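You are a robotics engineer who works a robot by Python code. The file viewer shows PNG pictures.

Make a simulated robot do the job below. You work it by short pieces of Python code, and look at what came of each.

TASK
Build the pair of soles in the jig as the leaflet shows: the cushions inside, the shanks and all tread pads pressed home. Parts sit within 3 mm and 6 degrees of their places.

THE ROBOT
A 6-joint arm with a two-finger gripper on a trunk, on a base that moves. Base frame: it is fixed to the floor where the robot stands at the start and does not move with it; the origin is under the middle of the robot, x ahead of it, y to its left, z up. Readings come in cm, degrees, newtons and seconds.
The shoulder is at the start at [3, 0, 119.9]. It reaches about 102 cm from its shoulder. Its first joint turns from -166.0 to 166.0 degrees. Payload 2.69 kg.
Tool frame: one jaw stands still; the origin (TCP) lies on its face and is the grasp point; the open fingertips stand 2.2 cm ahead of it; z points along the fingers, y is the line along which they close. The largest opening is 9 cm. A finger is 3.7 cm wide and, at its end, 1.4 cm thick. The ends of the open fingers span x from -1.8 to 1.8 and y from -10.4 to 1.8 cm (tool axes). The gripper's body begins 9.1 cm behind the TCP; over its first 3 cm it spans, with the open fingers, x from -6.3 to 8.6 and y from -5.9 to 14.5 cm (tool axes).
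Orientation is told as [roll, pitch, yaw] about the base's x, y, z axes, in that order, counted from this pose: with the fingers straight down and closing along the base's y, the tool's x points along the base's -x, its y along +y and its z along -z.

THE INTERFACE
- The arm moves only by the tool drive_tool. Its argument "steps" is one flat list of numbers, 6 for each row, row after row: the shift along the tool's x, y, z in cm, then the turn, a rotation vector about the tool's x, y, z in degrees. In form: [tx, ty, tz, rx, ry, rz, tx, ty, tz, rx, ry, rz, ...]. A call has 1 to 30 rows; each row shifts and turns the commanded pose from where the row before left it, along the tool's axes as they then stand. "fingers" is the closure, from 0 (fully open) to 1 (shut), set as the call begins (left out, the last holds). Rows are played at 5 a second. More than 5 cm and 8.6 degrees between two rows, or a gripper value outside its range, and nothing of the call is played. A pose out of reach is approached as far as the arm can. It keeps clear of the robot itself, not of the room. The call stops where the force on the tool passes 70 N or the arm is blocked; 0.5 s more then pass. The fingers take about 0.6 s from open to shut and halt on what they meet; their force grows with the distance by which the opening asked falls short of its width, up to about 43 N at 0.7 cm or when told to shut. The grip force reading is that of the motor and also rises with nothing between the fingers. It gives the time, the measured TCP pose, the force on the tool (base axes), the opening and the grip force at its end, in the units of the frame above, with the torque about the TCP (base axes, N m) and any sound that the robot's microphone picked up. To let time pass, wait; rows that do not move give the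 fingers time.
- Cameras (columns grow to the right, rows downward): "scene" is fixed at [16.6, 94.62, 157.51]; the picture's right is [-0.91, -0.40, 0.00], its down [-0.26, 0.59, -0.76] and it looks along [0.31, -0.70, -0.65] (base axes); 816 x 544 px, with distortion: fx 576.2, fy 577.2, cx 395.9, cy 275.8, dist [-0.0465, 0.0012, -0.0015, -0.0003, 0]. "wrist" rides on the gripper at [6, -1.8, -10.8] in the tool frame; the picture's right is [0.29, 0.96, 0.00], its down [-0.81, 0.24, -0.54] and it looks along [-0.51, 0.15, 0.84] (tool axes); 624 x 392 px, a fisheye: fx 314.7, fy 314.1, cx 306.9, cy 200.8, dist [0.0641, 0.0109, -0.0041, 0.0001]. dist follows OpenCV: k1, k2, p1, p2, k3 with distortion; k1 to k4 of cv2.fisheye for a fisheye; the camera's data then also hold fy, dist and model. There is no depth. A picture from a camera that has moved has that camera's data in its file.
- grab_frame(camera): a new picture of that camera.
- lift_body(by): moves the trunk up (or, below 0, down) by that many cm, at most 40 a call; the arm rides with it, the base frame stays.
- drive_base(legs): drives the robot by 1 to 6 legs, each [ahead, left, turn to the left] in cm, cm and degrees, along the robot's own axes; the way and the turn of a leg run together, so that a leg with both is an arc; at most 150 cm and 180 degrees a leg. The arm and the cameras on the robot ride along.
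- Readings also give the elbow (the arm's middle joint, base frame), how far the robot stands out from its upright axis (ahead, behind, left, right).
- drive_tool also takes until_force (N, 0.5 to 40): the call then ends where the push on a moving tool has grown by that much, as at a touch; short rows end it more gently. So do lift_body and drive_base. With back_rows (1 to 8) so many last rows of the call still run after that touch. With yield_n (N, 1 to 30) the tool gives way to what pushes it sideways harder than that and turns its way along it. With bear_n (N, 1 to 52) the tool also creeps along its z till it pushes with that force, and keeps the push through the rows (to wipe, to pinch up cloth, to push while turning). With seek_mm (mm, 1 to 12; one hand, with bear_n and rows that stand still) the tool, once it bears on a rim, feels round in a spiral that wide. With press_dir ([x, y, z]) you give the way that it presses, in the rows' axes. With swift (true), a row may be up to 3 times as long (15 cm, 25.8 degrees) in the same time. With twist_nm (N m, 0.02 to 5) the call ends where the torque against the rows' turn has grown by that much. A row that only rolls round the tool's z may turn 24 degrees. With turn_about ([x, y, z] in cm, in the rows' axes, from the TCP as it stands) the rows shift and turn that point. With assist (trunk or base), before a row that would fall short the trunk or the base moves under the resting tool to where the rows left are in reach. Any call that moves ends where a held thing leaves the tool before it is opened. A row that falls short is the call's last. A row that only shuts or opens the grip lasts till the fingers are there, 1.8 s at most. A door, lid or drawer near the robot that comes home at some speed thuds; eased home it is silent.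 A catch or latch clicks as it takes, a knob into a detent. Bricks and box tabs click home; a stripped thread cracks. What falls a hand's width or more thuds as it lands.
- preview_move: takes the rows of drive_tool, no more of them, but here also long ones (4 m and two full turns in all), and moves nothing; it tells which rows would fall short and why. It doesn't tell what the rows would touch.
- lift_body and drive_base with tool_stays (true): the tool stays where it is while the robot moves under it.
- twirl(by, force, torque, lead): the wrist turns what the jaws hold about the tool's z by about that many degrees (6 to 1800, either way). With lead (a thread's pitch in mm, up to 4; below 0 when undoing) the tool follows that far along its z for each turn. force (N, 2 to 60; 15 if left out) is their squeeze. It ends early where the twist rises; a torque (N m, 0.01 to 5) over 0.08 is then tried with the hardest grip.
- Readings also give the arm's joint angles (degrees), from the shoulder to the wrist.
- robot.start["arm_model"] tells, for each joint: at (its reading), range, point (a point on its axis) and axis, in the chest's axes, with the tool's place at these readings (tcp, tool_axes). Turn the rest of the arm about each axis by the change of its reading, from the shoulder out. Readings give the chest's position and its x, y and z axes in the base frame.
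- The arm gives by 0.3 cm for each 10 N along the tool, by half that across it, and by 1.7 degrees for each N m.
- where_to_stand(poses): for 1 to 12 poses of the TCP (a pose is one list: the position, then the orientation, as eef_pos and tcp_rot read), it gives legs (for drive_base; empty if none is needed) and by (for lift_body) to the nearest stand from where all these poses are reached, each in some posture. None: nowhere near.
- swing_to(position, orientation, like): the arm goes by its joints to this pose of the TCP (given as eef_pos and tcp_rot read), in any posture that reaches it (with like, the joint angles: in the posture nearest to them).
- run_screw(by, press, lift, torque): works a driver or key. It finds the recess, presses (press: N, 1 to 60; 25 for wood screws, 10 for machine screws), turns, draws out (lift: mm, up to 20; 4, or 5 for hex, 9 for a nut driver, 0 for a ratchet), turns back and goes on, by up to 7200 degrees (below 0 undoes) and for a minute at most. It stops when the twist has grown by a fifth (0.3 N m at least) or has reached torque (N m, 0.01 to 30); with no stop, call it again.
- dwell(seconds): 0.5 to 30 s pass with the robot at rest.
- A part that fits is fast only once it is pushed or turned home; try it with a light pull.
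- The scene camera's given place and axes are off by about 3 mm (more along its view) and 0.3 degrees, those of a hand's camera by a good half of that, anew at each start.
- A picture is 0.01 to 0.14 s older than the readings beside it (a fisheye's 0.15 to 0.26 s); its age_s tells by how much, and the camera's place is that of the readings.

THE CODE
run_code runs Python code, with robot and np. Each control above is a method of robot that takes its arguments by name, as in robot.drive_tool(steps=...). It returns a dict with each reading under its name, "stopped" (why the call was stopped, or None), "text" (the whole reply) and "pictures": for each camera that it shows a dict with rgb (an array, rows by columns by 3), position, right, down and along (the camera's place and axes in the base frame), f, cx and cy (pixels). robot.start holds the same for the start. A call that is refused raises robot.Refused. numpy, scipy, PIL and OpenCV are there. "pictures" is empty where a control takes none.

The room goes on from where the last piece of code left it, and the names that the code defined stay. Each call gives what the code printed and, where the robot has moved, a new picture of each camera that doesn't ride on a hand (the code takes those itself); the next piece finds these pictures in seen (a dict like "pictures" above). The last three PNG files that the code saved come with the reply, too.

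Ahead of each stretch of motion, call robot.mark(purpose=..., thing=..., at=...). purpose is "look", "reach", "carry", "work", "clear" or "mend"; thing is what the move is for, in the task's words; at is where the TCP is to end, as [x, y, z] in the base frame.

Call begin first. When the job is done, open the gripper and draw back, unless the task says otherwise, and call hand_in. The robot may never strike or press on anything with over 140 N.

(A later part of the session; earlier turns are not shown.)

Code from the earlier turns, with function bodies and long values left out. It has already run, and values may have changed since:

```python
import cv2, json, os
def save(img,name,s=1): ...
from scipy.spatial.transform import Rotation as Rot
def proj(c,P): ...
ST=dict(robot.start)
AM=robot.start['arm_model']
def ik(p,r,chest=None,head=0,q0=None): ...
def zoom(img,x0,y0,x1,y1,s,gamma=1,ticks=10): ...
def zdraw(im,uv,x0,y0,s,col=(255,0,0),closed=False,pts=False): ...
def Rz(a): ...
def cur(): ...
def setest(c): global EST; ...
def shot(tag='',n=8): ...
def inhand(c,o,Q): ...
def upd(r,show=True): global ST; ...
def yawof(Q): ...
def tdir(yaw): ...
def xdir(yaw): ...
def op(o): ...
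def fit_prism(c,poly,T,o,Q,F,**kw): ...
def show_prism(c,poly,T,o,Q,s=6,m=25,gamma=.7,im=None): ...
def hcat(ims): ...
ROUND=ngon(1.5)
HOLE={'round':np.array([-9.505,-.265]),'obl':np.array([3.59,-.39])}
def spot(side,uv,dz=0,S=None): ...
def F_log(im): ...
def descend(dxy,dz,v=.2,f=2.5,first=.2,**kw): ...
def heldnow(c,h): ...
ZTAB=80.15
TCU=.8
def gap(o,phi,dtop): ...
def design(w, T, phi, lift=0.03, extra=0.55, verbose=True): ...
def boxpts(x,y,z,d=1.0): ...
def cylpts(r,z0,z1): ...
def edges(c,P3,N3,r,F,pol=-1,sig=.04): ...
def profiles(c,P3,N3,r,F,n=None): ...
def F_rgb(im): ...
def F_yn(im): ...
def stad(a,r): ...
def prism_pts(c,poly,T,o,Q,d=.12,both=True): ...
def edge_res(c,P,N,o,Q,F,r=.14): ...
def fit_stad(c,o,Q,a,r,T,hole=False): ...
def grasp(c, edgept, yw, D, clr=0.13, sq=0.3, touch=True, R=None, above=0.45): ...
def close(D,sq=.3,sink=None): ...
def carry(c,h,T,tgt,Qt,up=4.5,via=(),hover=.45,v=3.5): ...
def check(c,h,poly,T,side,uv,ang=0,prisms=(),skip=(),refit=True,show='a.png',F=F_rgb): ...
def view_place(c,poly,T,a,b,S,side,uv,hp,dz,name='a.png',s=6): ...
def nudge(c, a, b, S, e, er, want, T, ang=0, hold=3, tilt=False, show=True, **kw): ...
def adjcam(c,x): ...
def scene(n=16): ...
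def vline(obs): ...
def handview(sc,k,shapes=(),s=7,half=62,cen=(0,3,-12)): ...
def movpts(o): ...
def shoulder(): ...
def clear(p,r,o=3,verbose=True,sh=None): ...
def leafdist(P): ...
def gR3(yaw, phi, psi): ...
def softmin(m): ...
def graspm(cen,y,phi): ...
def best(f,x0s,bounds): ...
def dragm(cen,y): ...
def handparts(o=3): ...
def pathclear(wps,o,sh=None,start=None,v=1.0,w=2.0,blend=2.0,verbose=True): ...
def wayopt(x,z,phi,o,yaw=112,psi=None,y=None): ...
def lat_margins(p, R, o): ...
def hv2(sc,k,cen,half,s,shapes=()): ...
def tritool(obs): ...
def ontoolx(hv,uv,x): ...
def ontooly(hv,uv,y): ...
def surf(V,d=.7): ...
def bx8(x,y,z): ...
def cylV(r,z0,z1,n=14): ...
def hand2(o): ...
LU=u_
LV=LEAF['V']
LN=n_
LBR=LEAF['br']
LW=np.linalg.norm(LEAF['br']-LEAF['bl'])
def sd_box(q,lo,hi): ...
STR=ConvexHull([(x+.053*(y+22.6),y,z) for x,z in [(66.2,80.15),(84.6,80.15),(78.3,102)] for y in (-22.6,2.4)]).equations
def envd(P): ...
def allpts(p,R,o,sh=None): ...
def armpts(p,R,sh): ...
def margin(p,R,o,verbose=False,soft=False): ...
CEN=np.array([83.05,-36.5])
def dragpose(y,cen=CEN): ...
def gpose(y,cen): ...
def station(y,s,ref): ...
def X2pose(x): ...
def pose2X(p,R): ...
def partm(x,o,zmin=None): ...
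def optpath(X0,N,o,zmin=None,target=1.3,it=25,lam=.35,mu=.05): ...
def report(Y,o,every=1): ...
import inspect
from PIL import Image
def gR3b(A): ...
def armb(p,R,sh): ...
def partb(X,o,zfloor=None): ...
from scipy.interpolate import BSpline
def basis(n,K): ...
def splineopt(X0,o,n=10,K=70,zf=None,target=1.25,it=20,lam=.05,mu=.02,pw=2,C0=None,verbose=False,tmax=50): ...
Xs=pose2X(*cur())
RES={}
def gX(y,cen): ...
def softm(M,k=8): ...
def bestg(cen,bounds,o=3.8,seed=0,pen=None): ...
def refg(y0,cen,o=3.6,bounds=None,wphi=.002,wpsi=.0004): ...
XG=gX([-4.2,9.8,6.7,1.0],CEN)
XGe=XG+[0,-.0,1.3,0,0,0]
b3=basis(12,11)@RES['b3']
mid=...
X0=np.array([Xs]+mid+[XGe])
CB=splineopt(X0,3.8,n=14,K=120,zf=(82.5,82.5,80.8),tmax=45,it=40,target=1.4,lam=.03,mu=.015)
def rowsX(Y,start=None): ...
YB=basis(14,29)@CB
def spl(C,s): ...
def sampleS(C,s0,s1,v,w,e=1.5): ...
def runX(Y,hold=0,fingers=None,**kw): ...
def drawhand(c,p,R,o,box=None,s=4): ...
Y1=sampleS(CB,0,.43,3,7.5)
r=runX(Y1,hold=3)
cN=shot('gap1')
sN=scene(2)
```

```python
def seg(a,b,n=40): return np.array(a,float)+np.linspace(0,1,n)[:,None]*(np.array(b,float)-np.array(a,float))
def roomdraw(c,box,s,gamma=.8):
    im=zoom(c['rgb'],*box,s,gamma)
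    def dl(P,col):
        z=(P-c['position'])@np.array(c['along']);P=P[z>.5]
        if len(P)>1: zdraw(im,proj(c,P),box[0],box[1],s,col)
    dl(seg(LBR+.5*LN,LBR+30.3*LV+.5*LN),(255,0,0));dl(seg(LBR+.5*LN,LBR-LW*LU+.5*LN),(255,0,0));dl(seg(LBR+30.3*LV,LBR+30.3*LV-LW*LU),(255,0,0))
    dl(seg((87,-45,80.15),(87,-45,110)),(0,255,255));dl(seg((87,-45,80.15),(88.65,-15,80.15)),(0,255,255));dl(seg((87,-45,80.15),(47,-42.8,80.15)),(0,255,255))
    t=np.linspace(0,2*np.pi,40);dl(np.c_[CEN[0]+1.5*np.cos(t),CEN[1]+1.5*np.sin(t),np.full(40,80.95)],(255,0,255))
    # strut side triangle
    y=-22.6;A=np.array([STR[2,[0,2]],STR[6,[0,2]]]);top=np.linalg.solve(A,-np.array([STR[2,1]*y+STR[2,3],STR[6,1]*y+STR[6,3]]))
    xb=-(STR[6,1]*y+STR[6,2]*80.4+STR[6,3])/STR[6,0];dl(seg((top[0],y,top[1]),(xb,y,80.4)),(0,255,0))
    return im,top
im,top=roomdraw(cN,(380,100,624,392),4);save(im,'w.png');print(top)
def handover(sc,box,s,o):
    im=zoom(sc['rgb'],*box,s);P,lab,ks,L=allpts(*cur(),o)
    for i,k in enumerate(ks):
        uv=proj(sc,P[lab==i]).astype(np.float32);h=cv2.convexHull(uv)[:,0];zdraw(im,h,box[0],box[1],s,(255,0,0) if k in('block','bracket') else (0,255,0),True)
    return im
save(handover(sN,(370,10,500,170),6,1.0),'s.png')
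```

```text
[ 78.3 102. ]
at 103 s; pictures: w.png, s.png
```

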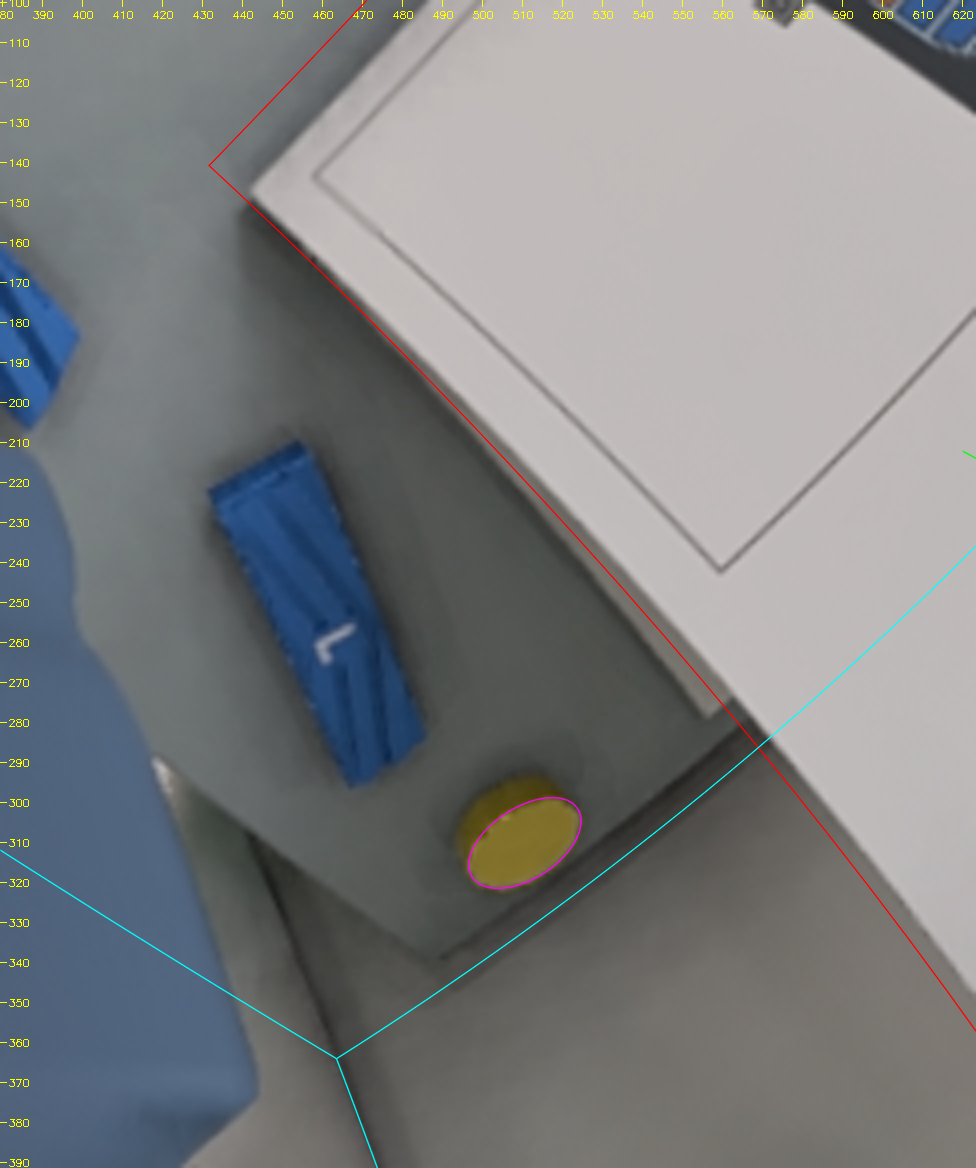

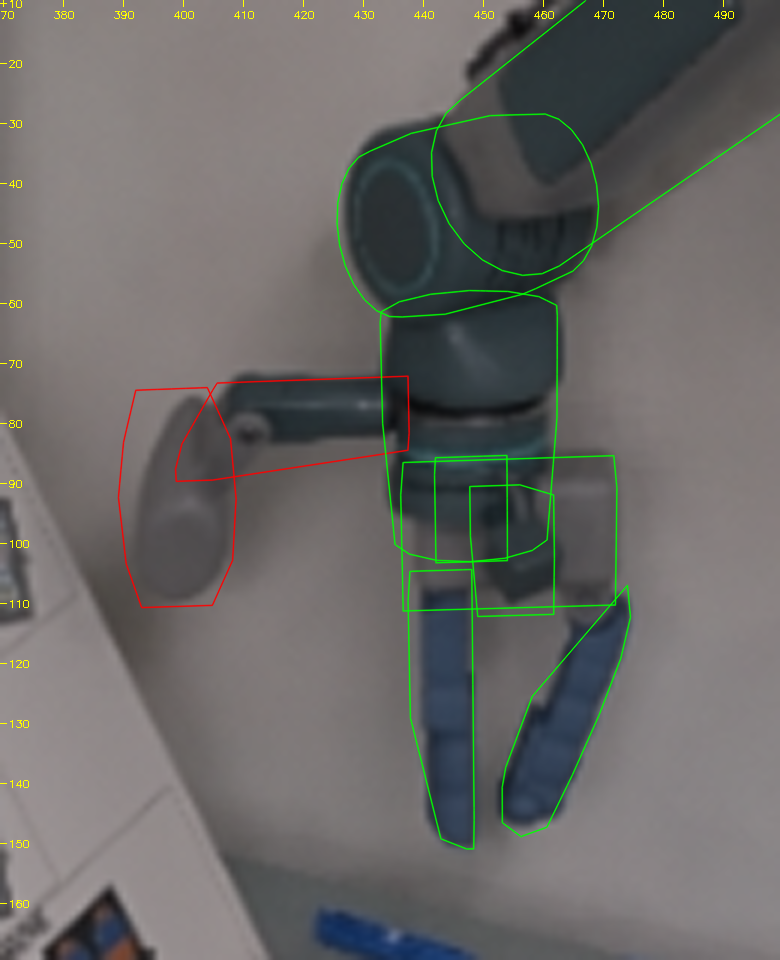

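```python
Y2=sampleS(CB,.43,.80,.9,4.5);print(len(Y2),Y2[-1].round(1),partb(Y2,3.8).min(1).round(1))
r=runX(Y2,hold=3,fingers=op(3.8),until_force=6)
cO=shot('gap2');sO=scene(2)
im,top=roomdraw(cO,(0,0,624,392),2);save(im,'w.png')
save(handover(sO,(330,10,480,190),5,3.8),'s.png')
print(pose2X(*cur()).round(2),ST['chest position'],ST['joint angles']);margin(*cur(),3.8,True)
```

```text
19 [ 70.5 -34.9  87.9 -30.4  -5.3 -26.9] [1.3 1.3 1.3 1.3 1.3 1.3 1.3 1.3 1.3 1.4 1.4 1.3 1.3 1.2 1.2 1.3 1.2 1.2 1.1]
t 108.9 pos [70.47, -34.96, 87.98] rot [-5.0, 27.0, -30.3] F [-0.5, 0.3, -0.2] M [0.01, 0.01, -0.03] open 3.76 grip 0.0 | stop: 
    ['mean force: [-0.13, -0.03, 0.08]']
[ 70.47 -34.96  87.97 -30.36  -5.16 -27.06] [8.88, -8.72, 103.05] [23.4, 64.8, 0.0, 42.7, -1.9, 99.7, 5.9]
leaflet 1.3 (bracket), back 1.1 (block), right 1.2 (body), strut 1.5 (block), table 9.0 (fixed) reach 75.8
at 109 s; pictures: scene, w.png, s.png
```

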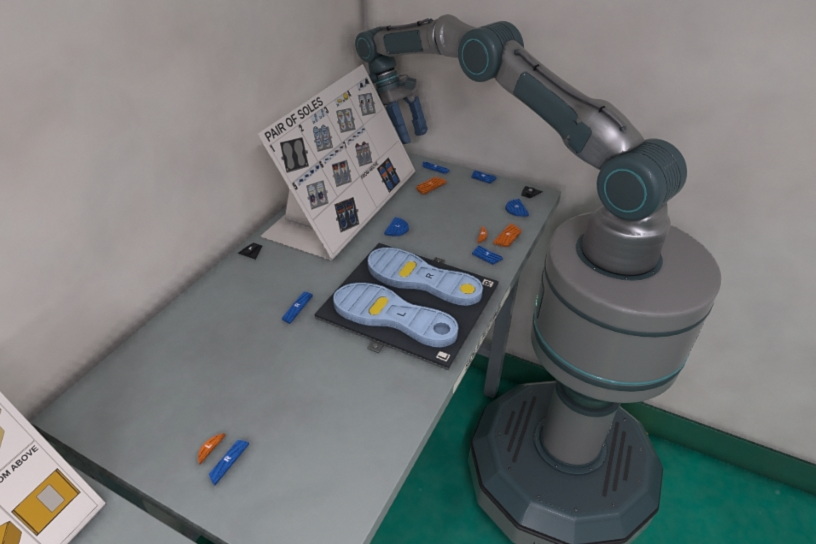

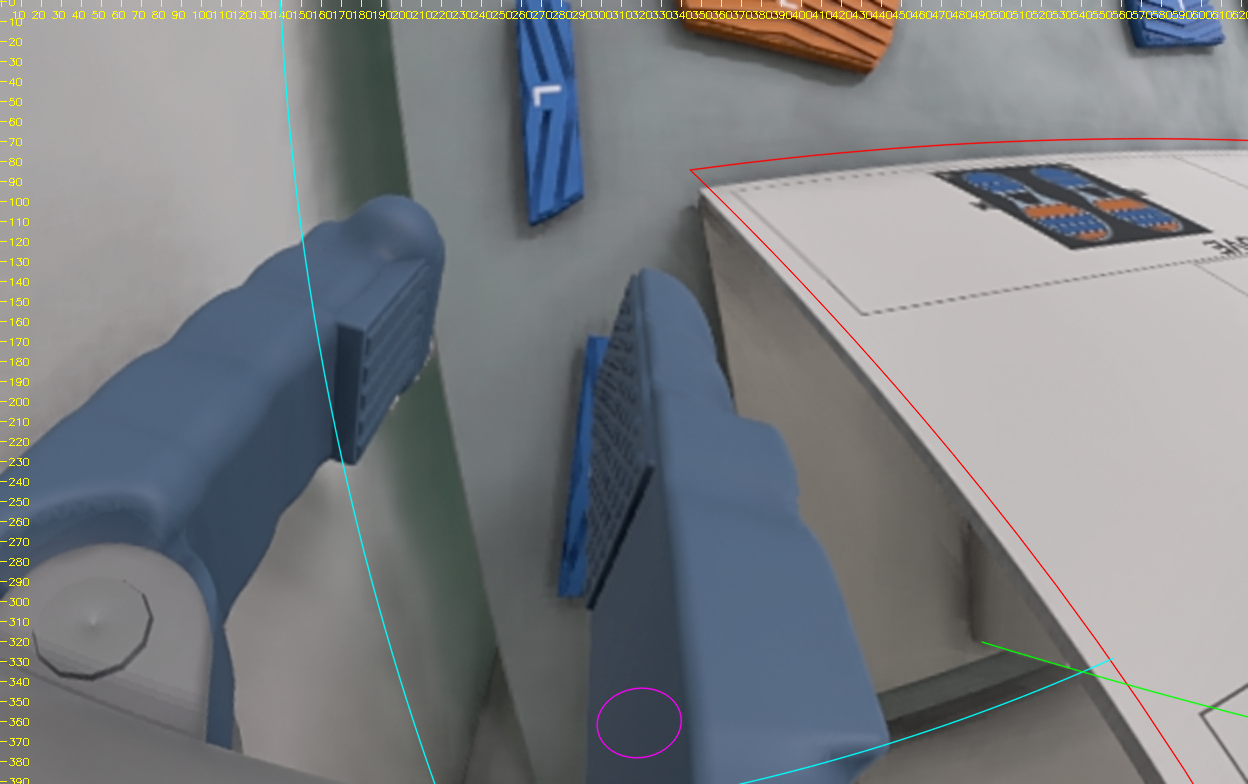

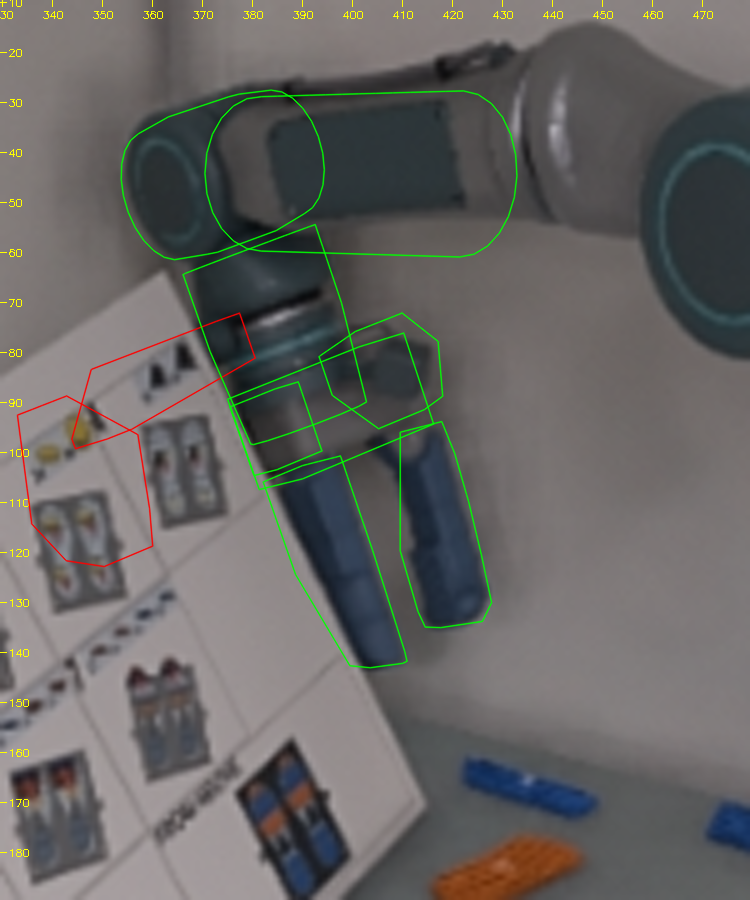

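```python
print(AM['range'][5])
Y3=sampleS(CB,.80,.985,.6,3.0);print(len(Y3),Y3[-1].round(1),partb(Y3,3.8).min(1).round(1))
r=runX(Y3,hold=4,until_force=5)
cP=shot('gap3');sP=scene(2)
im,top=roomdraw(cP,(0,0,624,392),2,.6);save(im,'w.png')
print(pose2X(*cur()).round(2),ST['chest position'],ST['joint angles']);margin(*cur(),3.8,True)
```

```text
[-115.0, 115.0]
19 [ 80.  -35.1  84.7  -4.4   8.7  -1.3] [1.1 1.1 0.8 0.9 0.9 0.9 0.9 0.9 0.9 0.9 0.9 0.9 0.8 0.8 0.8 0.7 0.6 0.7 0.6]
t 114.3 pos [80.22, -35.06, 84.74] rot [8.7, 1.2, -4.6] F [-0.5, 0.0, 0.1] M [0.03, -0.02, -0.01] open 3.76 grip 0.0 | stop: 
    ['mean force: [-0.06, -0.01, -0.27]']
[ 80.16 -35.05  84.74  -4.6    8.66  -1.2 ] [8.88, -8.72, 103.05] [23.7, 63.9, 0.0, 45.8, 8.1, 74.2, -21.5]
leaflet 1.0 (bracket), back 0.5 (block), right 1.0 (house), strut 0.7 (block), table 9.0 (fixed) reach 75.3
at 114 s; pictures: scene, w.png
```

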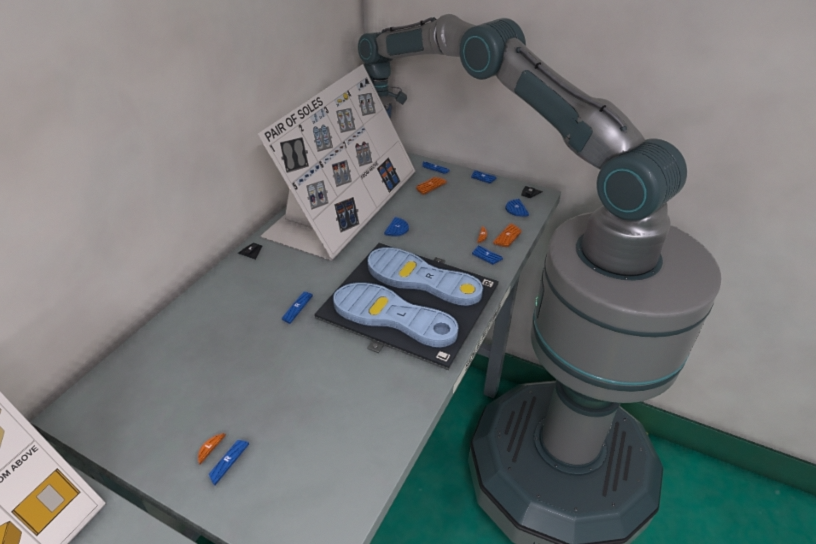

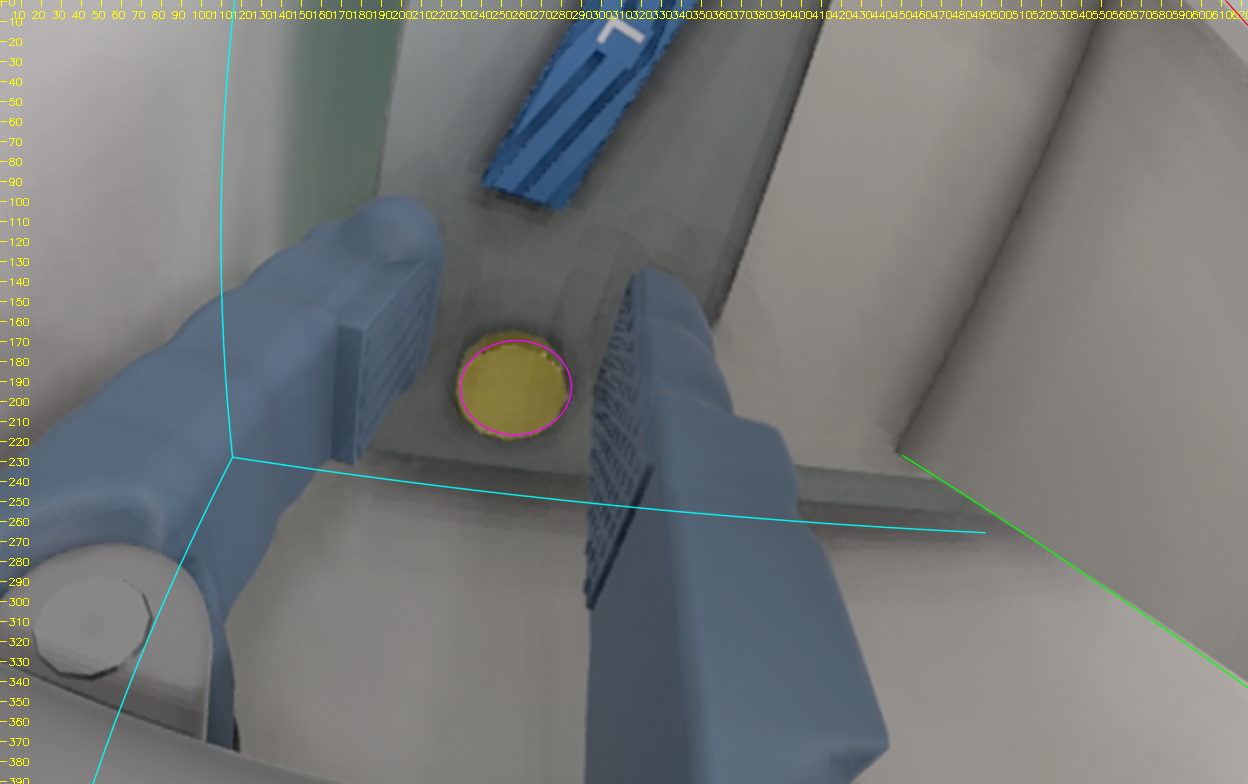

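```python
best=[]
for a0 in (0,10,20):
    o_,Q_=fit_prism(cP,ROUND,TCU,np.r_[CEN+[.1,-.08],ZTAB+TCU],Rz(a0),F_rgb(cP['rgb']),r0=.25,dof=[0,1,5]);best.append((o_,Q_));print(o_,yawof(Q_))
save(hcat([show_prism(cP,ROUND,TCU,*b,s=6,m=8) for b in best]+[zoom(cP['rgb'],220,157,292,228,6,.6,0)]),'a.png')
Dr=design(2.9,.8,9.8,extra=.7);print(cP['p'],pose2X(cP['p'],cP['R']))
```

```text
fit [ 83.205 -36.609  80.95 ] [ 0.     0.    -1.118] n 78 / 78 med 0.025 grow 0.0
[ 83.205 -36.609  80.95 ] -1.1180169727961915
fit [ 83.192 -36.601  80.95 ] [0.    0.    5.603] n 84 / 84 med 0.03 grow 0.0
[ 83.192 -36.601  80.95 ] 5.603281753071182
fit [ 83.199 -36.601  80.95 ] [ 0.     0.    36.366] n 78 / 78 med 0.025 grow 0.0
[ 83.199 -36.601  80.95 ] 36.36641056758341
{'w': 2.9, 'T': 0.8, 'phi': 9.8, 'o': 2.89, 'pre': 3.59, 'H': 2.18, 'Hpre': 2.34, 'hf': 0.24, 'tip': 0.18, 'ballb': 0.03}
[ 80.158 -35.055  84.743] [ 80.158 -35.055  84.743  -4.596   8.657  -1.202]
at 114 s; pictures: a.png
```

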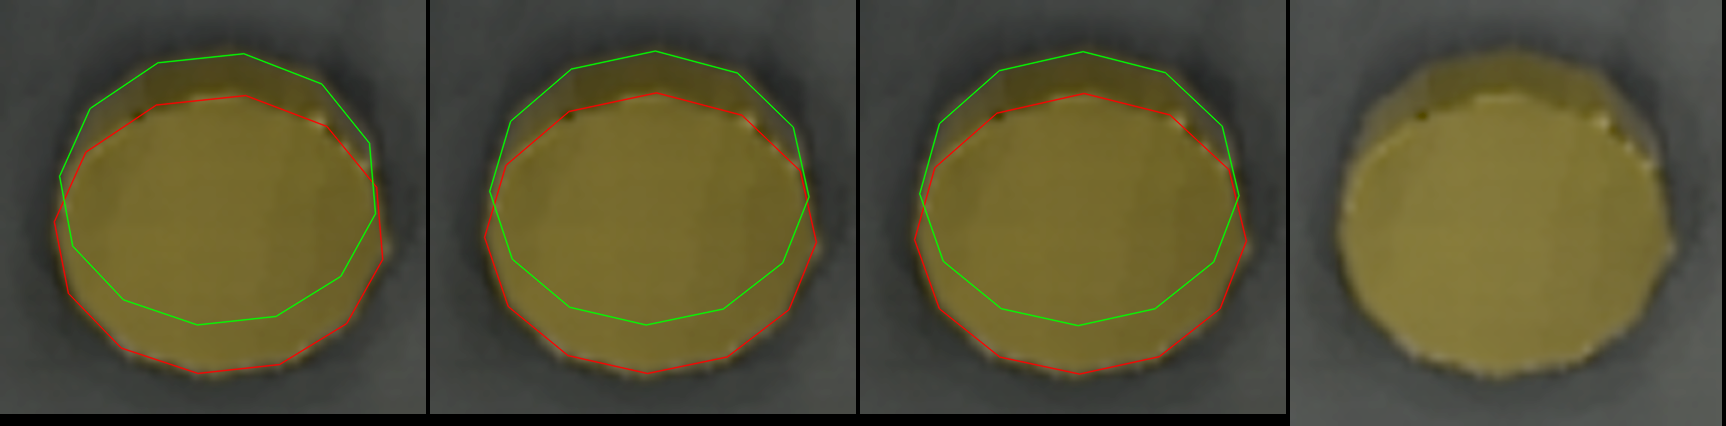

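```python
CEN=np.array([83.2,-36.6])
def gX2(yaw,phi,psi,xo,cen=None,clr=.1,lift=.03):
    cen=CEN if cen is None else cen
    R=gR3(yaw,phi,psi);D=design(2.9,.8,phi,extra=.7,verbose=False)
    # lowest corner of the open moving tip stands 'lift' over the table
    H_=D['Hpre']*np.cos(np.radians(psi))+1.3*abs(np.sin(np.radians(psi)))+lift
    p=np.r_[cen,ZTAB+H_]+tdir(yaw)*(1.45+clr-D['hf'])+xdir(yaw)*(xo+(H_-.6)*np.tan(np.radians(psi)))
    return np.r_[p,yaw,phi,psi]
for yaw,phi,psi,xo in [(-9,9.8,6,1),(-9,9.8,8,.8),(-9,9.8,10,.5),(-9,10,12,0),(-9,10,14,-.5),(-9,9,8,.8),(-6,9.5,6,.9),(-4,9.5,6,.7),(3,9.3,3.5,.4),(21,8,0,0),(21,9,-3,0),(21,8,-5,-.5),(18,8,0,0),(15,8,0,0)]:
    X=gX2(yaw,phi,psi,xo);print((yaw,phi,psi,xo),X[:3].round(2),'tip up',round((1.3*np.sign(psi)+xo)*np.sin(np.radians(psi)),2),end=' ');margin(*X2pose(X),3.6,True)
```

```text
(-9, 9.8, 6, 1) [ 82.22 -35.12  82.64] tip up 0.24 leaflet 2.3 (house), back -0.7 (block), right 0.8 (house), strut 0.9 (block), table 8.6 (body) reach 74.1
(-9, 9.8, 8, 0.8) [ 82.35 -35.14  82.68] tip up 0.29 leaflet 2.0 (bracket), back -0.4 (block), right 0.8 (house), strut 0.6 (block), table 8.6 (body) reach 73.5
(-9, 9.8, 10, 0.5) [ 82.57 -35.17  82.71] tip up 0.31 leaflet 1.7 (bracket), back -0.1 (block), right 0.9 (house), strut 0.5 (block), table 8.5 (body) reach 72.9
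(-9, 10, 12, 0) [ 82.98 -35.24  82.75] tip up 0.27 leaflet 1.5 (bracket), back -0.0 (block), right 0.8 (house), strut 0.6 (block), table 8.4 (body) reach 72.6
(-9, 10, 14, -0.5) [ 83.4  -35.31  82.78] tip up 0.19 leaflet 1.4 (bracket), back 0.1 (block), right 0.8 (house), strut 0.5 (block), table 8.3 (body) reach 72.2
(-9, 9, 8, 0.8) [ 82.36 -35.11  82.62] tip up 0.29 leaflet 2.0 (house), back -0.4 (block), right 1.2 (house), strut 0.5 (block), table 8.6 (body) reach 73.4
(-6, 9.5, 6, 0.9) [ 82.25 -35.17  82.62] tip up 0.23 leaflet 2.1 (bracket), back -0.2 (block), right 0.7 (house), strut 0.7 (block), table 8.7 (body) reach 74.4
(-4, 9.5, 6, 0.7) [ 82.4  -35.22  82.62] tip up 0.21 leaflet 2.0 (bracket), back 0.1 (block), right 0.6 (house), strut 0.8 (block), table 8.7 (body) reach 74.7
(3, 9.3, 3.5, 0.4) [ 82.62 -35.3   82.56] tip up 0.1 leaflet 2.1 (bracket), back 0.4 (block), right 0.4 (house), strut 0.7 (block), table 8.7 (body) reach 76.4
(21, 8, 0, 0) [ 82.71 -35.32  82.4 ] tip up 0.0 leaflet 0.7 (block), back -0.8 (house), right 1.3 (cam), strut -0.1 (block), table 8.9 (body) reach 78.4
(21, 9, -3, 0) [ 82.81 -35.32  82.53] tip up 0.07 leaflet 0.8 (fore), back -2.2 (house), right 1.4 (cam), strut 0.0 (block), table 8.8 (body) reach 79.6
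(21, 8, -5, -0.5) [ 83.32 -35.09  82.5 ] tip up 0.16 leaflet -0.2 (fore), back -3.2 (house), right 2.0 (cam), strut -0.2 (block), table 8.8 (body) reach 80.3
(18, 8, 0, 0) [ 82.78 -35.3   82.4 ] tip up 0.0 leaflet 1.2 (block), back -0.7 (house), right 1.4 (house), strut -0.1 (block), table 8.9 (body) reach 78.3
(15, 8, 0, 0) [ 82.85 -35.28  82.4 ] tip up 0.0 leaflet 1.4 (fore), back -0.7 (house), right 1.4 (house), strut -0.1 (block), table 8.9 (body) reach 78.2
at 114 s; pictures: none, as the robot has not moved
```

```python
for yaw,phi,psi,xo in [(-9,10,15,-.7),(-9,10,16,-.8),(-9,10,17,-.9),(-9,10.5,18,-.9),(-9,10.5,20,-1.0),(-8,10.5,17,-.9),(-7,10.3,16,-.9)]:
    X=gX2(yaw,phi,psi,xo);print((yaw,phi,psi,xo),X[:3].round(2),'tip up',round((1.3*np.sign(psi)+xo)*np.sin(np.radians(psi)),2),end=' ');margin(*X2pose(X),3.6,True);print('      +1.0:',end=' ');margin(*X2pose(X+[0,0,1,0,0,0]),3.6,True)
```

```text
(-9, 10, 15, -0.7) [ 83.56 -35.33  82.79] tip up 0.16 leaflet 1.3 (bracket), back 0.2 (block), right 0.9 (house), strut 0.5 (block), table 8.2 (body) reach 72.0
      +1.0: leaflet 0.8 (bracket), back 0.2 (block), right 0.9 (house), strut 0.5 (block), table 9.0 (fixed) reach 72.0
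(-9, 10, 16, -0.8) [ 83.61 -35.34  82.8 ] tip up 0.14 leaflet 1.2 (bracket), back 0.4 (block), right 0.9 (house), strut 0.4 (block), table 8.1 (body) reach 71.6
      +1.0: leaflet 0.7 (bracket), back 0.4 (block), right 0.9 (house), strut 0.5 (block), table 9.0 (fixed) reach 71.7
(-9, 10, 17, -0.9) [ 83.67 -35.35  82.81] tip up 0.12 leaflet 1.0 (bracket), back 0.6 (block), right 0.9 (house), strut 0.3 (block), table 8.1 (body) reach 71.3
      +1.0: leaflet 0.5 (bracket), back 0.6 (block), right 0.9 (house), strut 0.4 (block), table 9.0 (fixed) reach 71.3
(-9, 10.5, 18, -0.9) [ 83.62 -35.36  82.85] tip up 0.12 leaflet 0.7 (bracket), back 0.9 (block), right 0.7 (house), strut 0.4 (block), table 8.0 (body) reach 71.0
      +1.0: leaflet 0.2 (bracket), back 0.9 (block), right 0.7 (house), strut 0.4 (block), table 9.0 (body) reach 71.0
(-9, 10.5, 20, -1.0) [ 83.63 -35.36  82.86] tip up 0.1 leaflet 0.3 (bracket), back 1.4 (block), right 0.8 (house), strut 0.2 (block), table 7.8 (body) reach 70.2
      +1.0: leaflet -0.2 (bracket), back 1.4 (block), right 0.8 (house), strut 0.3 (block), table 8.8 (body) reach 70.3
(-8, 10.5, 17, -0.9) [ 83.64 -35.36  82.84] tip up 0.12 leaflet 0.8 (bracket), back 0.8 (block), right 0.6 (house), strut 0.5 (block), table 8.0 (body) reach 71.5
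      +1.0: leaflet 0.3 (bracket), back 0.8 (block), right 0.6 (house), strut 0.5 (block), table 9.0 (fixed) reach 71.5
(-7, 10.3, 16, -0.9) [ 83.66 -35.35  82.82] tip up 0.11 leaflet 0.9 (bracket), back 0.7 (block), right 0.5 (house), strut 0.6 (block), table 8.1 (body) reach 71.9
      +1.0: leaflet 0.4 (bracket), back 0.7 (block), right 0.5 (house), strut 0.6 (block), table 9.0 (fixed) reach 72.0
at 114 s; pictures: none, as the robot has not moved
```

```python
XG=gX2(-8.7,10.2,16.3,-.85);XGe=XG+[0,0,.75,0,0,0];setest(cP);X0=pose2X(*cur())
C4=splineopt([X0,(X0+XGe)/2,XGe],3.6,n=5,K=30,zf=(81.0,81.2,80.3),tmax=10,target=1.0,lam=.08,mu=.05)
Y4=sampleS(C4,0,1,.45,2.5);print(Y4.round(1));print(partb(Y4,3.6).min(1).round(2))
if partb(Y4,3.6).min()>.25:
    r=runX(Y4,hold=4,until_force=4)
    cQ=shot('gap4');im,top=roomdraw(cQ,(150,60,420,260),4,.6);save(im,'w.png')
    print(pose2X(*cur()).round(2));margin(*cur(),3.7,True)
```

```text
cost 0.142 min 0.47 at [ 83.6 -35.4  83.6  -8.7  10.2  16.3] interior min 0.62 time 1
[[ 80.2 -35.2  84.7  -4.3   8.5  -0.9]
 [ 80.4 -35.5  84.6  -3.6   8.    0.2]
 [ 80.7 -35.8  84.5  -3.    7.3   1.4]
 [ 81.  -36.1  84.4  -2.7   6.7   2.7]
 [ 81.3 -36.3  84.2  -2.6   6.    4.2]
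 [ 81.7 -36.5  84.1  -2.8   5.5   5.9]
 [ 82.  -36.6  83.9  -3.2   5.3   7.8]
 [ 82.4 -36.6  83.7  -3.6   5.5   9.9]
 [ 82.8 -36.4  83.6  -4.4   6.3  11.9]
 [ 83.1 -36.1  83.5  -5.6   7.4  13.7]
 [ 83.4 -35.8  83.5  -6.9   8.6  15. ]
 [ 83.6 -35.5  83.5  -8.2   9.8  16. ]
 [ 83.6 -35.4  83.6  -8.7  10.2  16.3]]
[0.57 0.66 0.71 0.76 0.79 0.79 0.79 0.78 0.75 0.69 0.62 0.53 0.47]
t 117.9 pos [83.54, -35.42, 83.47] rot [10.1, -16.5, -8.7] F [-0.1, 0.4, -0.2] M [0.01, -0.03, 0.0] open 3.76 grip 0.0 | stop: 
    ['mean force: [-0.11, 0.18, 0.24]']
[ 83.49 -35.44  83.5   -8.71  10.06  16.45]
leaflet 0.6 (bracket), back 0.7 (block), right 0.7 (house), strut 0.5 (block), table 8.8 (body) reach 71.5
at 118 s; pictures: scene, w.png
```

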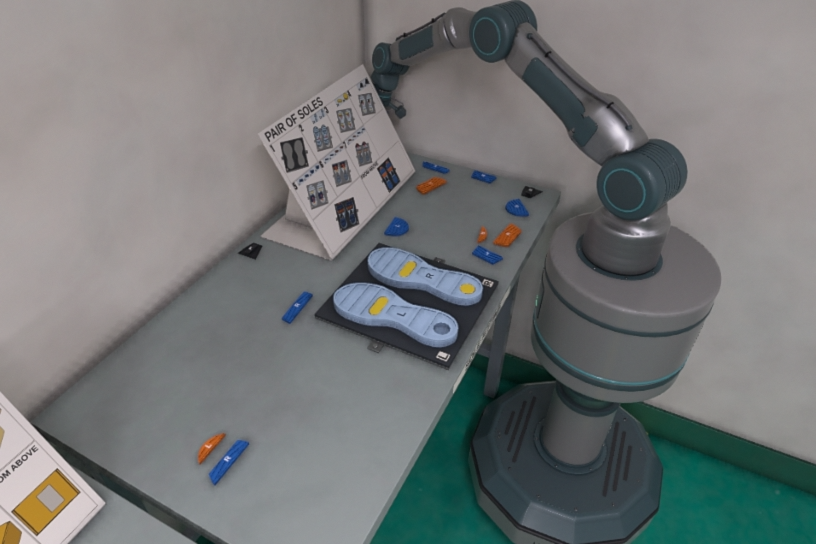

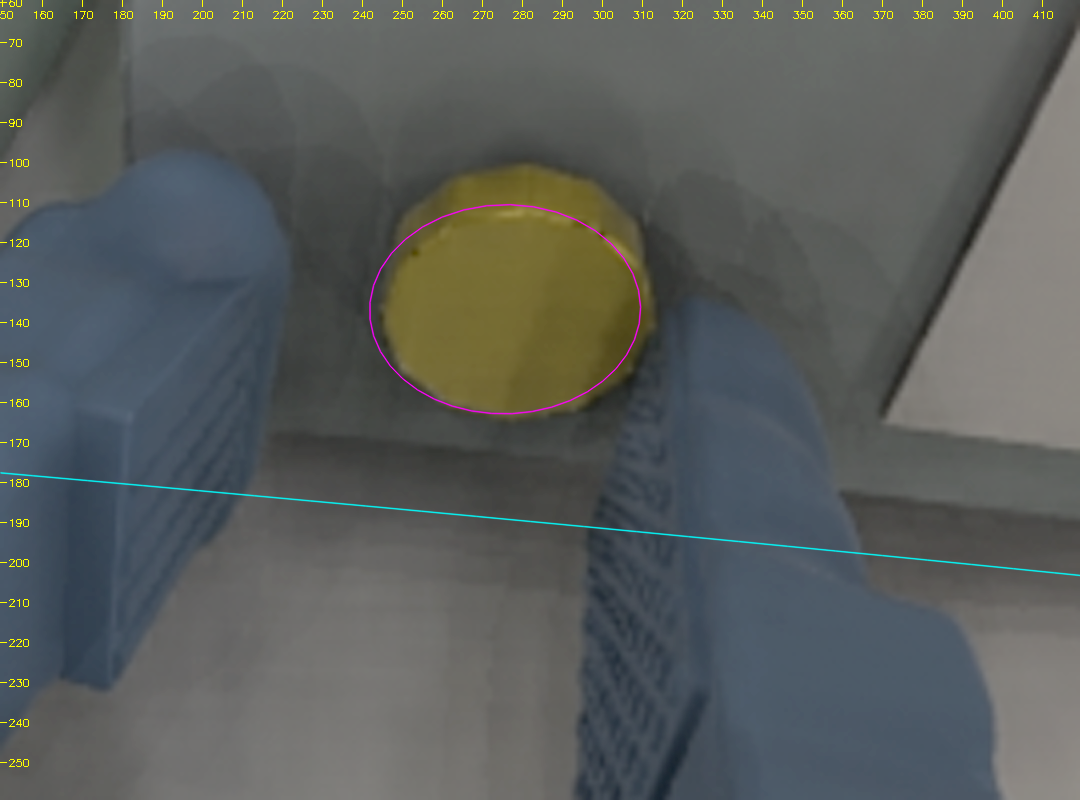

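```python
oq,Qq=fit_prism(cQ,ROUND,TCU,np.r_[CEN+[.05,.1],ZTAB+TCU],Rz(6),F_rgb(cQ['rgb']),r0=.2,dof=[0,1,5])
oq2,Qq2=fit_prism(cQ,ROUND,TCU,oq,Qq,F_rgb(cQ['rgb']),r0=.15,dof=[0,1,2,5])
save(show_prism(cQ,ROUND,TCU,oq,Qq,s=8,m=14),'a.png')
XG=gX2(-8.7,10.1,16.4,-.85,cen=oq[:2]);print(XG.round(2),cQ['p'])
p,R=X2pose(XG);V_=oq+np.c_[ROUND,np.zeros(12)]@Qq.T;print(((V_-p)@R).round(2))
```

```text
fit [ 83.229 -36.449  80.95 ] [0.    0.    8.576] n 77 / 84 med 0.025 grow 0.0
fit [ 83.034 -36.47   81.201] [0.    0.    4.143] n 76 / 84 med 0.012 grow 0.0
[ 83.67 -35.2   82.81  -8.7   10.1   16.4 ] [ 83.492 -35.436  83.503]
[[-0.62 -1.21  1.94]
 [-0.22 -0.55  1.94]
 [ 0.44 -0.16  1.81]
 [ 1.19 -0.15  1.59]
 [ 1.82 -0.53  1.33]
 [ 2.16 -1.18  1.11]
 [ 2.13 -1.95  0.98]
 [ 1.74 -2.62  0.98]
 [ 1.08 -3.01  1.11]
 [ 0.33 -3.01  1.33]
 [-0.3  -2.64  1.59]
 [-0.64 -1.98  1.81]]
at 118 s; pictures: a.png
```

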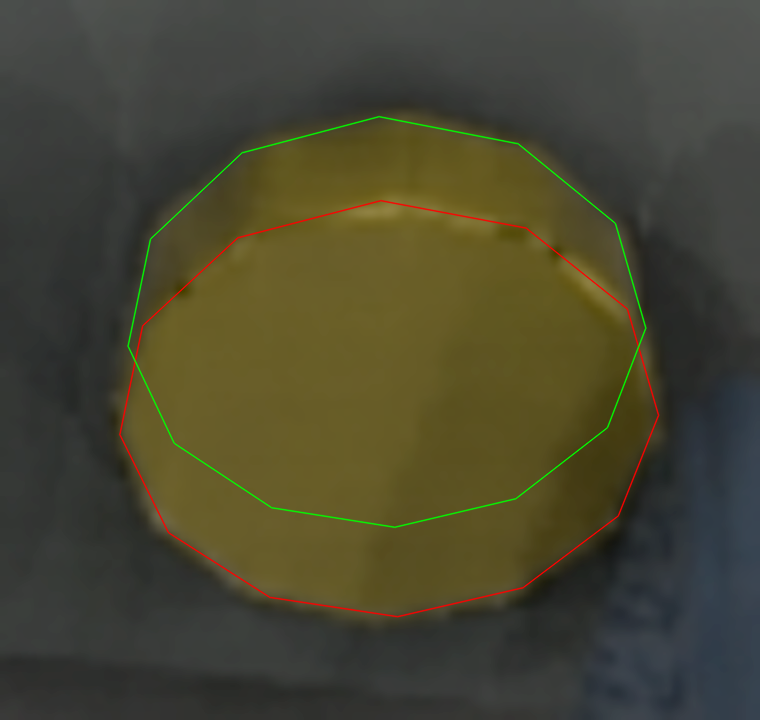

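```python
setest(cQ)
r=descend((.10,.22),1.05,v=.15,f=2.0,first=.1)
cR=shot('gap5');save(zoom(cR['rgb'],170,70,380,220,5,.6,0),'w.png');print(pose2X(*cur()).round(2));margin(*cur(),3.7,True)
```

```text
t 120.0 pos [83.68, -35.26, 82.75] rot [10.0, -16.4, -8.8] F [-0.2, -0.4, 0.2] M [0.0, 0.02, 0.02] open 3.76 grip 0.0 | stop: stopped in row 8: the force on the tool changed by as much as was aske
[ 83.65 -35.25  82.76  -8.78  10.    16.36]
leaflet 1.1 (bracket), back 0.5 (block), right 1.0 (house), strut 0.3 (block), table 8.1 (body) reach 71.5
at 120 s; pictures: scene, w.png
```

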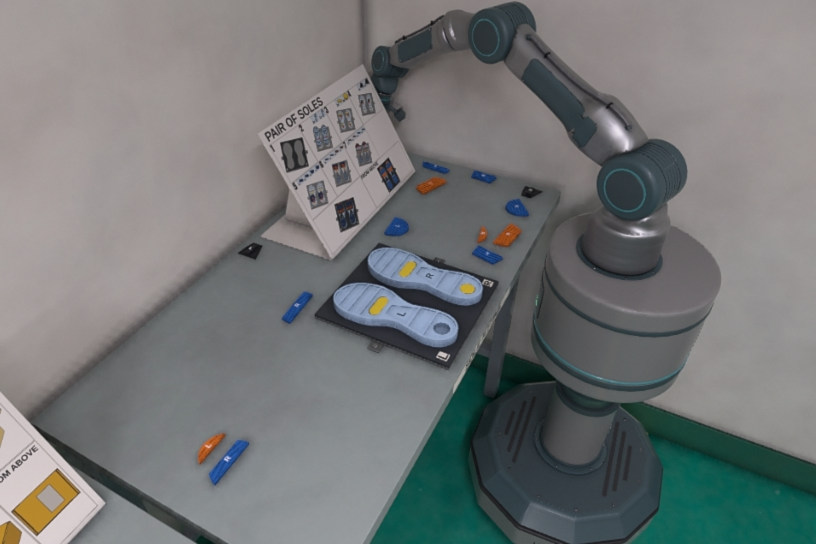

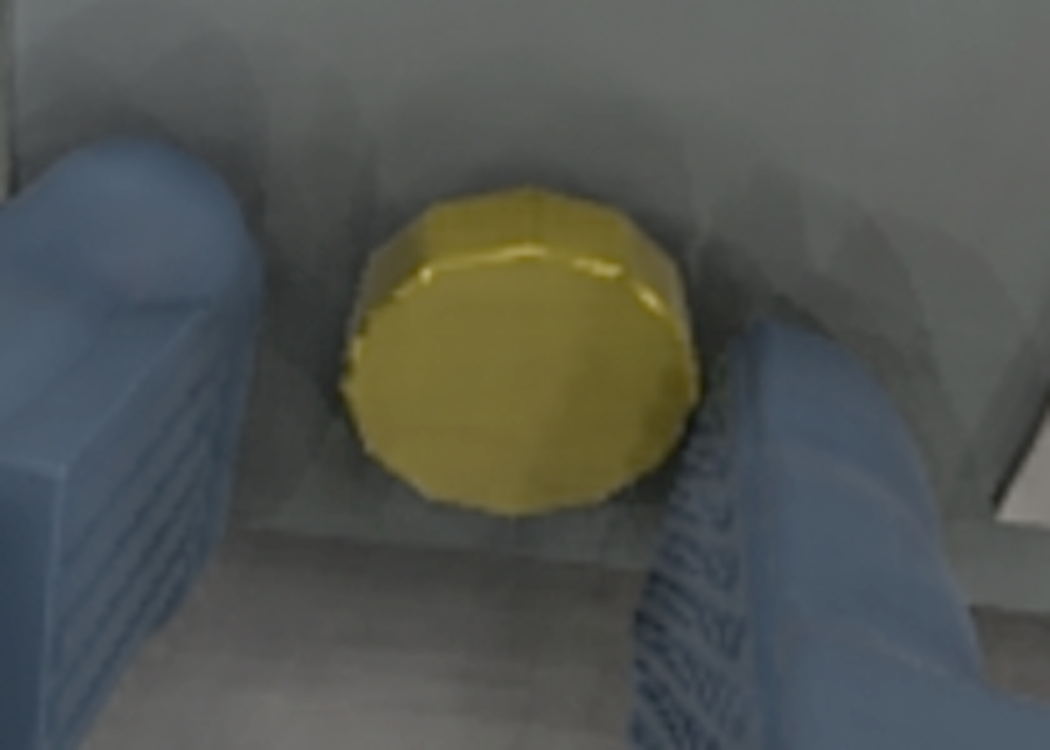

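```python
Dr=design(2.9,.8,10,extra=.85)
r=close(Dr,sq=.3,sink=.15)
cS=shot('gap6');save(zoom(cS['rgb'],170,70,380,220,5,.6,0),'w.png');print(pose2X(*cur()).round(2))
os_,Qs_=fit_prism(cS,ROUND,TCU,np.r_[83.15,-36.35,ZTAB+TCU],Rz(6),F_rgb(cS['rgb']),r0=.2,dof=[0,1,5])
```

```text
{'w': 2.9, 'T': 0.8, 'phi': 10.0, 'o': 2.89, 'pre': 3.74, 'H': 2.19, 'Hpre': 2.39, 'hf': 0.24, 'tip': 0.19, 'ballb': 0.03}
t 121.6 pos [83.68, -35.32, 82.61] rot [10.0, -16.4, -8.8] F [-0.2, -0.7, 0.4] M [0.02, 0.01, -0.01] open 2.76 grip 9.0 | stop: 
    ['mean force: [0.58, -0.6, 1.39]']
[ 83.61 -35.23  82.66  -8.69  10.04  16.4 ]
fit [ 83.203 -36.404  80.95 ] [0.   0.   5.02] n 65 / 84 med 0.028 grow 0.0
at 122 s; pictures: scene, w.png
```

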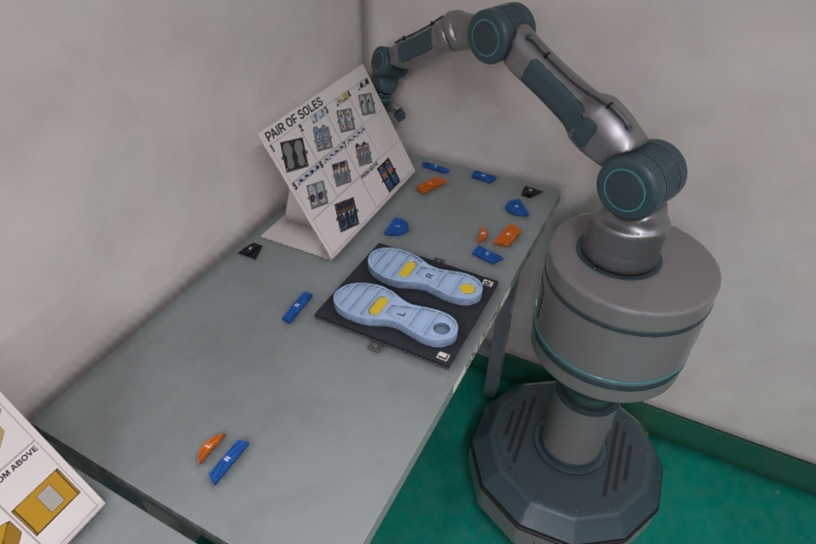

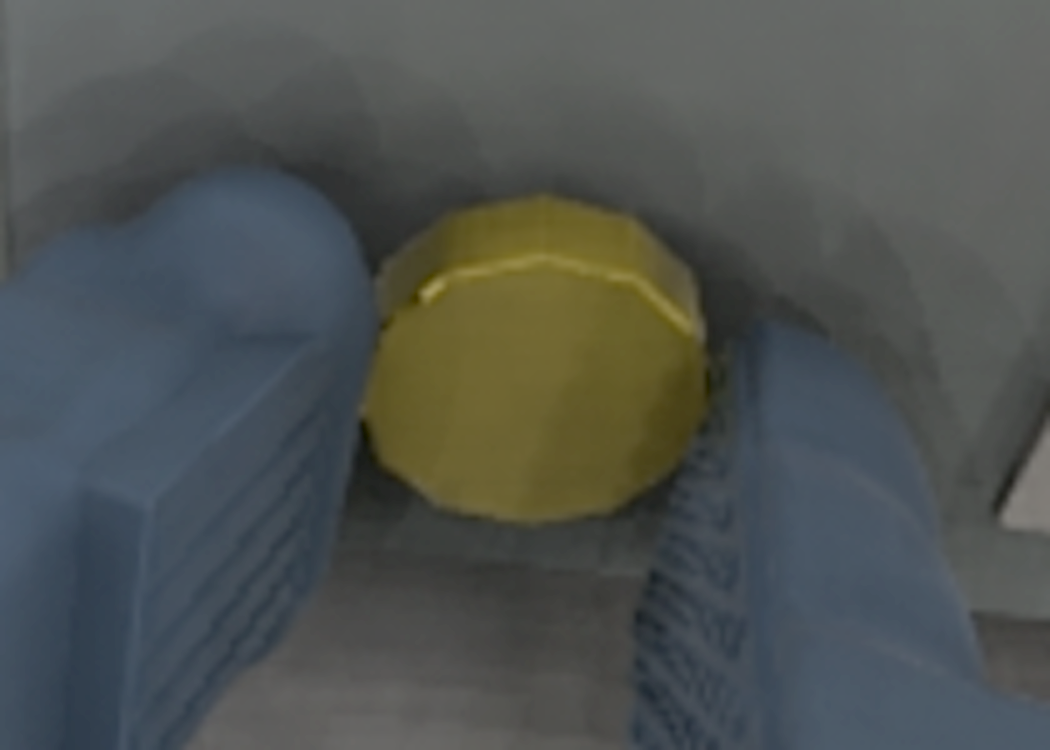

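```python
hC=inhand(cS,os_,Qs_);setest(cS)
robot.mark(purpose='carry',thing='round cushion',at=[float(v) for v in spot('L',HOLE['round'],2.6)])
X0=pose2X(*cur())
Y5=np.vstack([X0+[0,-.03,.15,0,0,0],X0+[0,-.08,.5,0,0,0],sampleS(C4,.97,.45,.5,2.8,e=1.0)]);print(Y5.round(1),partb(Y5,2.8).min(1).round(2))
r=runX(Y5,hold=3,until_force=5)
cT=shot('gap7');a,b=heldnow(cT,hC);save(hcat([show_prism(cT,ROUND,TCU,a,b,s=6,m=25),show_prism(cS,ROUND,TCU,os_,Qs_,s=6,m=25)]),'w.png')
```

```text
[[ 83.6 -35.3  82.8  -8.7  10.   16.4]
 [ 83.6 -35.3  83.2  -8.7  10.   16.4]
 [ 83.4 -35.7  83.5  -7.2   8.9  15.3]
 [ 83.1 -36.1  83.5  -5.7   7.5  13.9]
 [ 82.8 -36.4  83.6  -4.5   6.3  12. ]
 [ 82.4 -36.6  83.7  -3.6   5.5   9.7]
 [ 82.  -36.6  83.9  -3.1   5.3   7.4]
 [ 81.8 -36.5  84.   -2.9   5.4   6.5]] [0.34 0.39 0.59 0.67 0.75 0.78 0.8  0.79]
t 124.0 pos [81.87, -36.41, 84.04] rot [5.5, -6.3, -2.6] F [0.7, -0.6, 0.9] M [0.02, -0.01, 0.01] open 2.76 grip 9.3 | stop: 
    ['mean force: [0.04, -0.12, 0.06]']
at 124 s; pictures: scene, w.png
```

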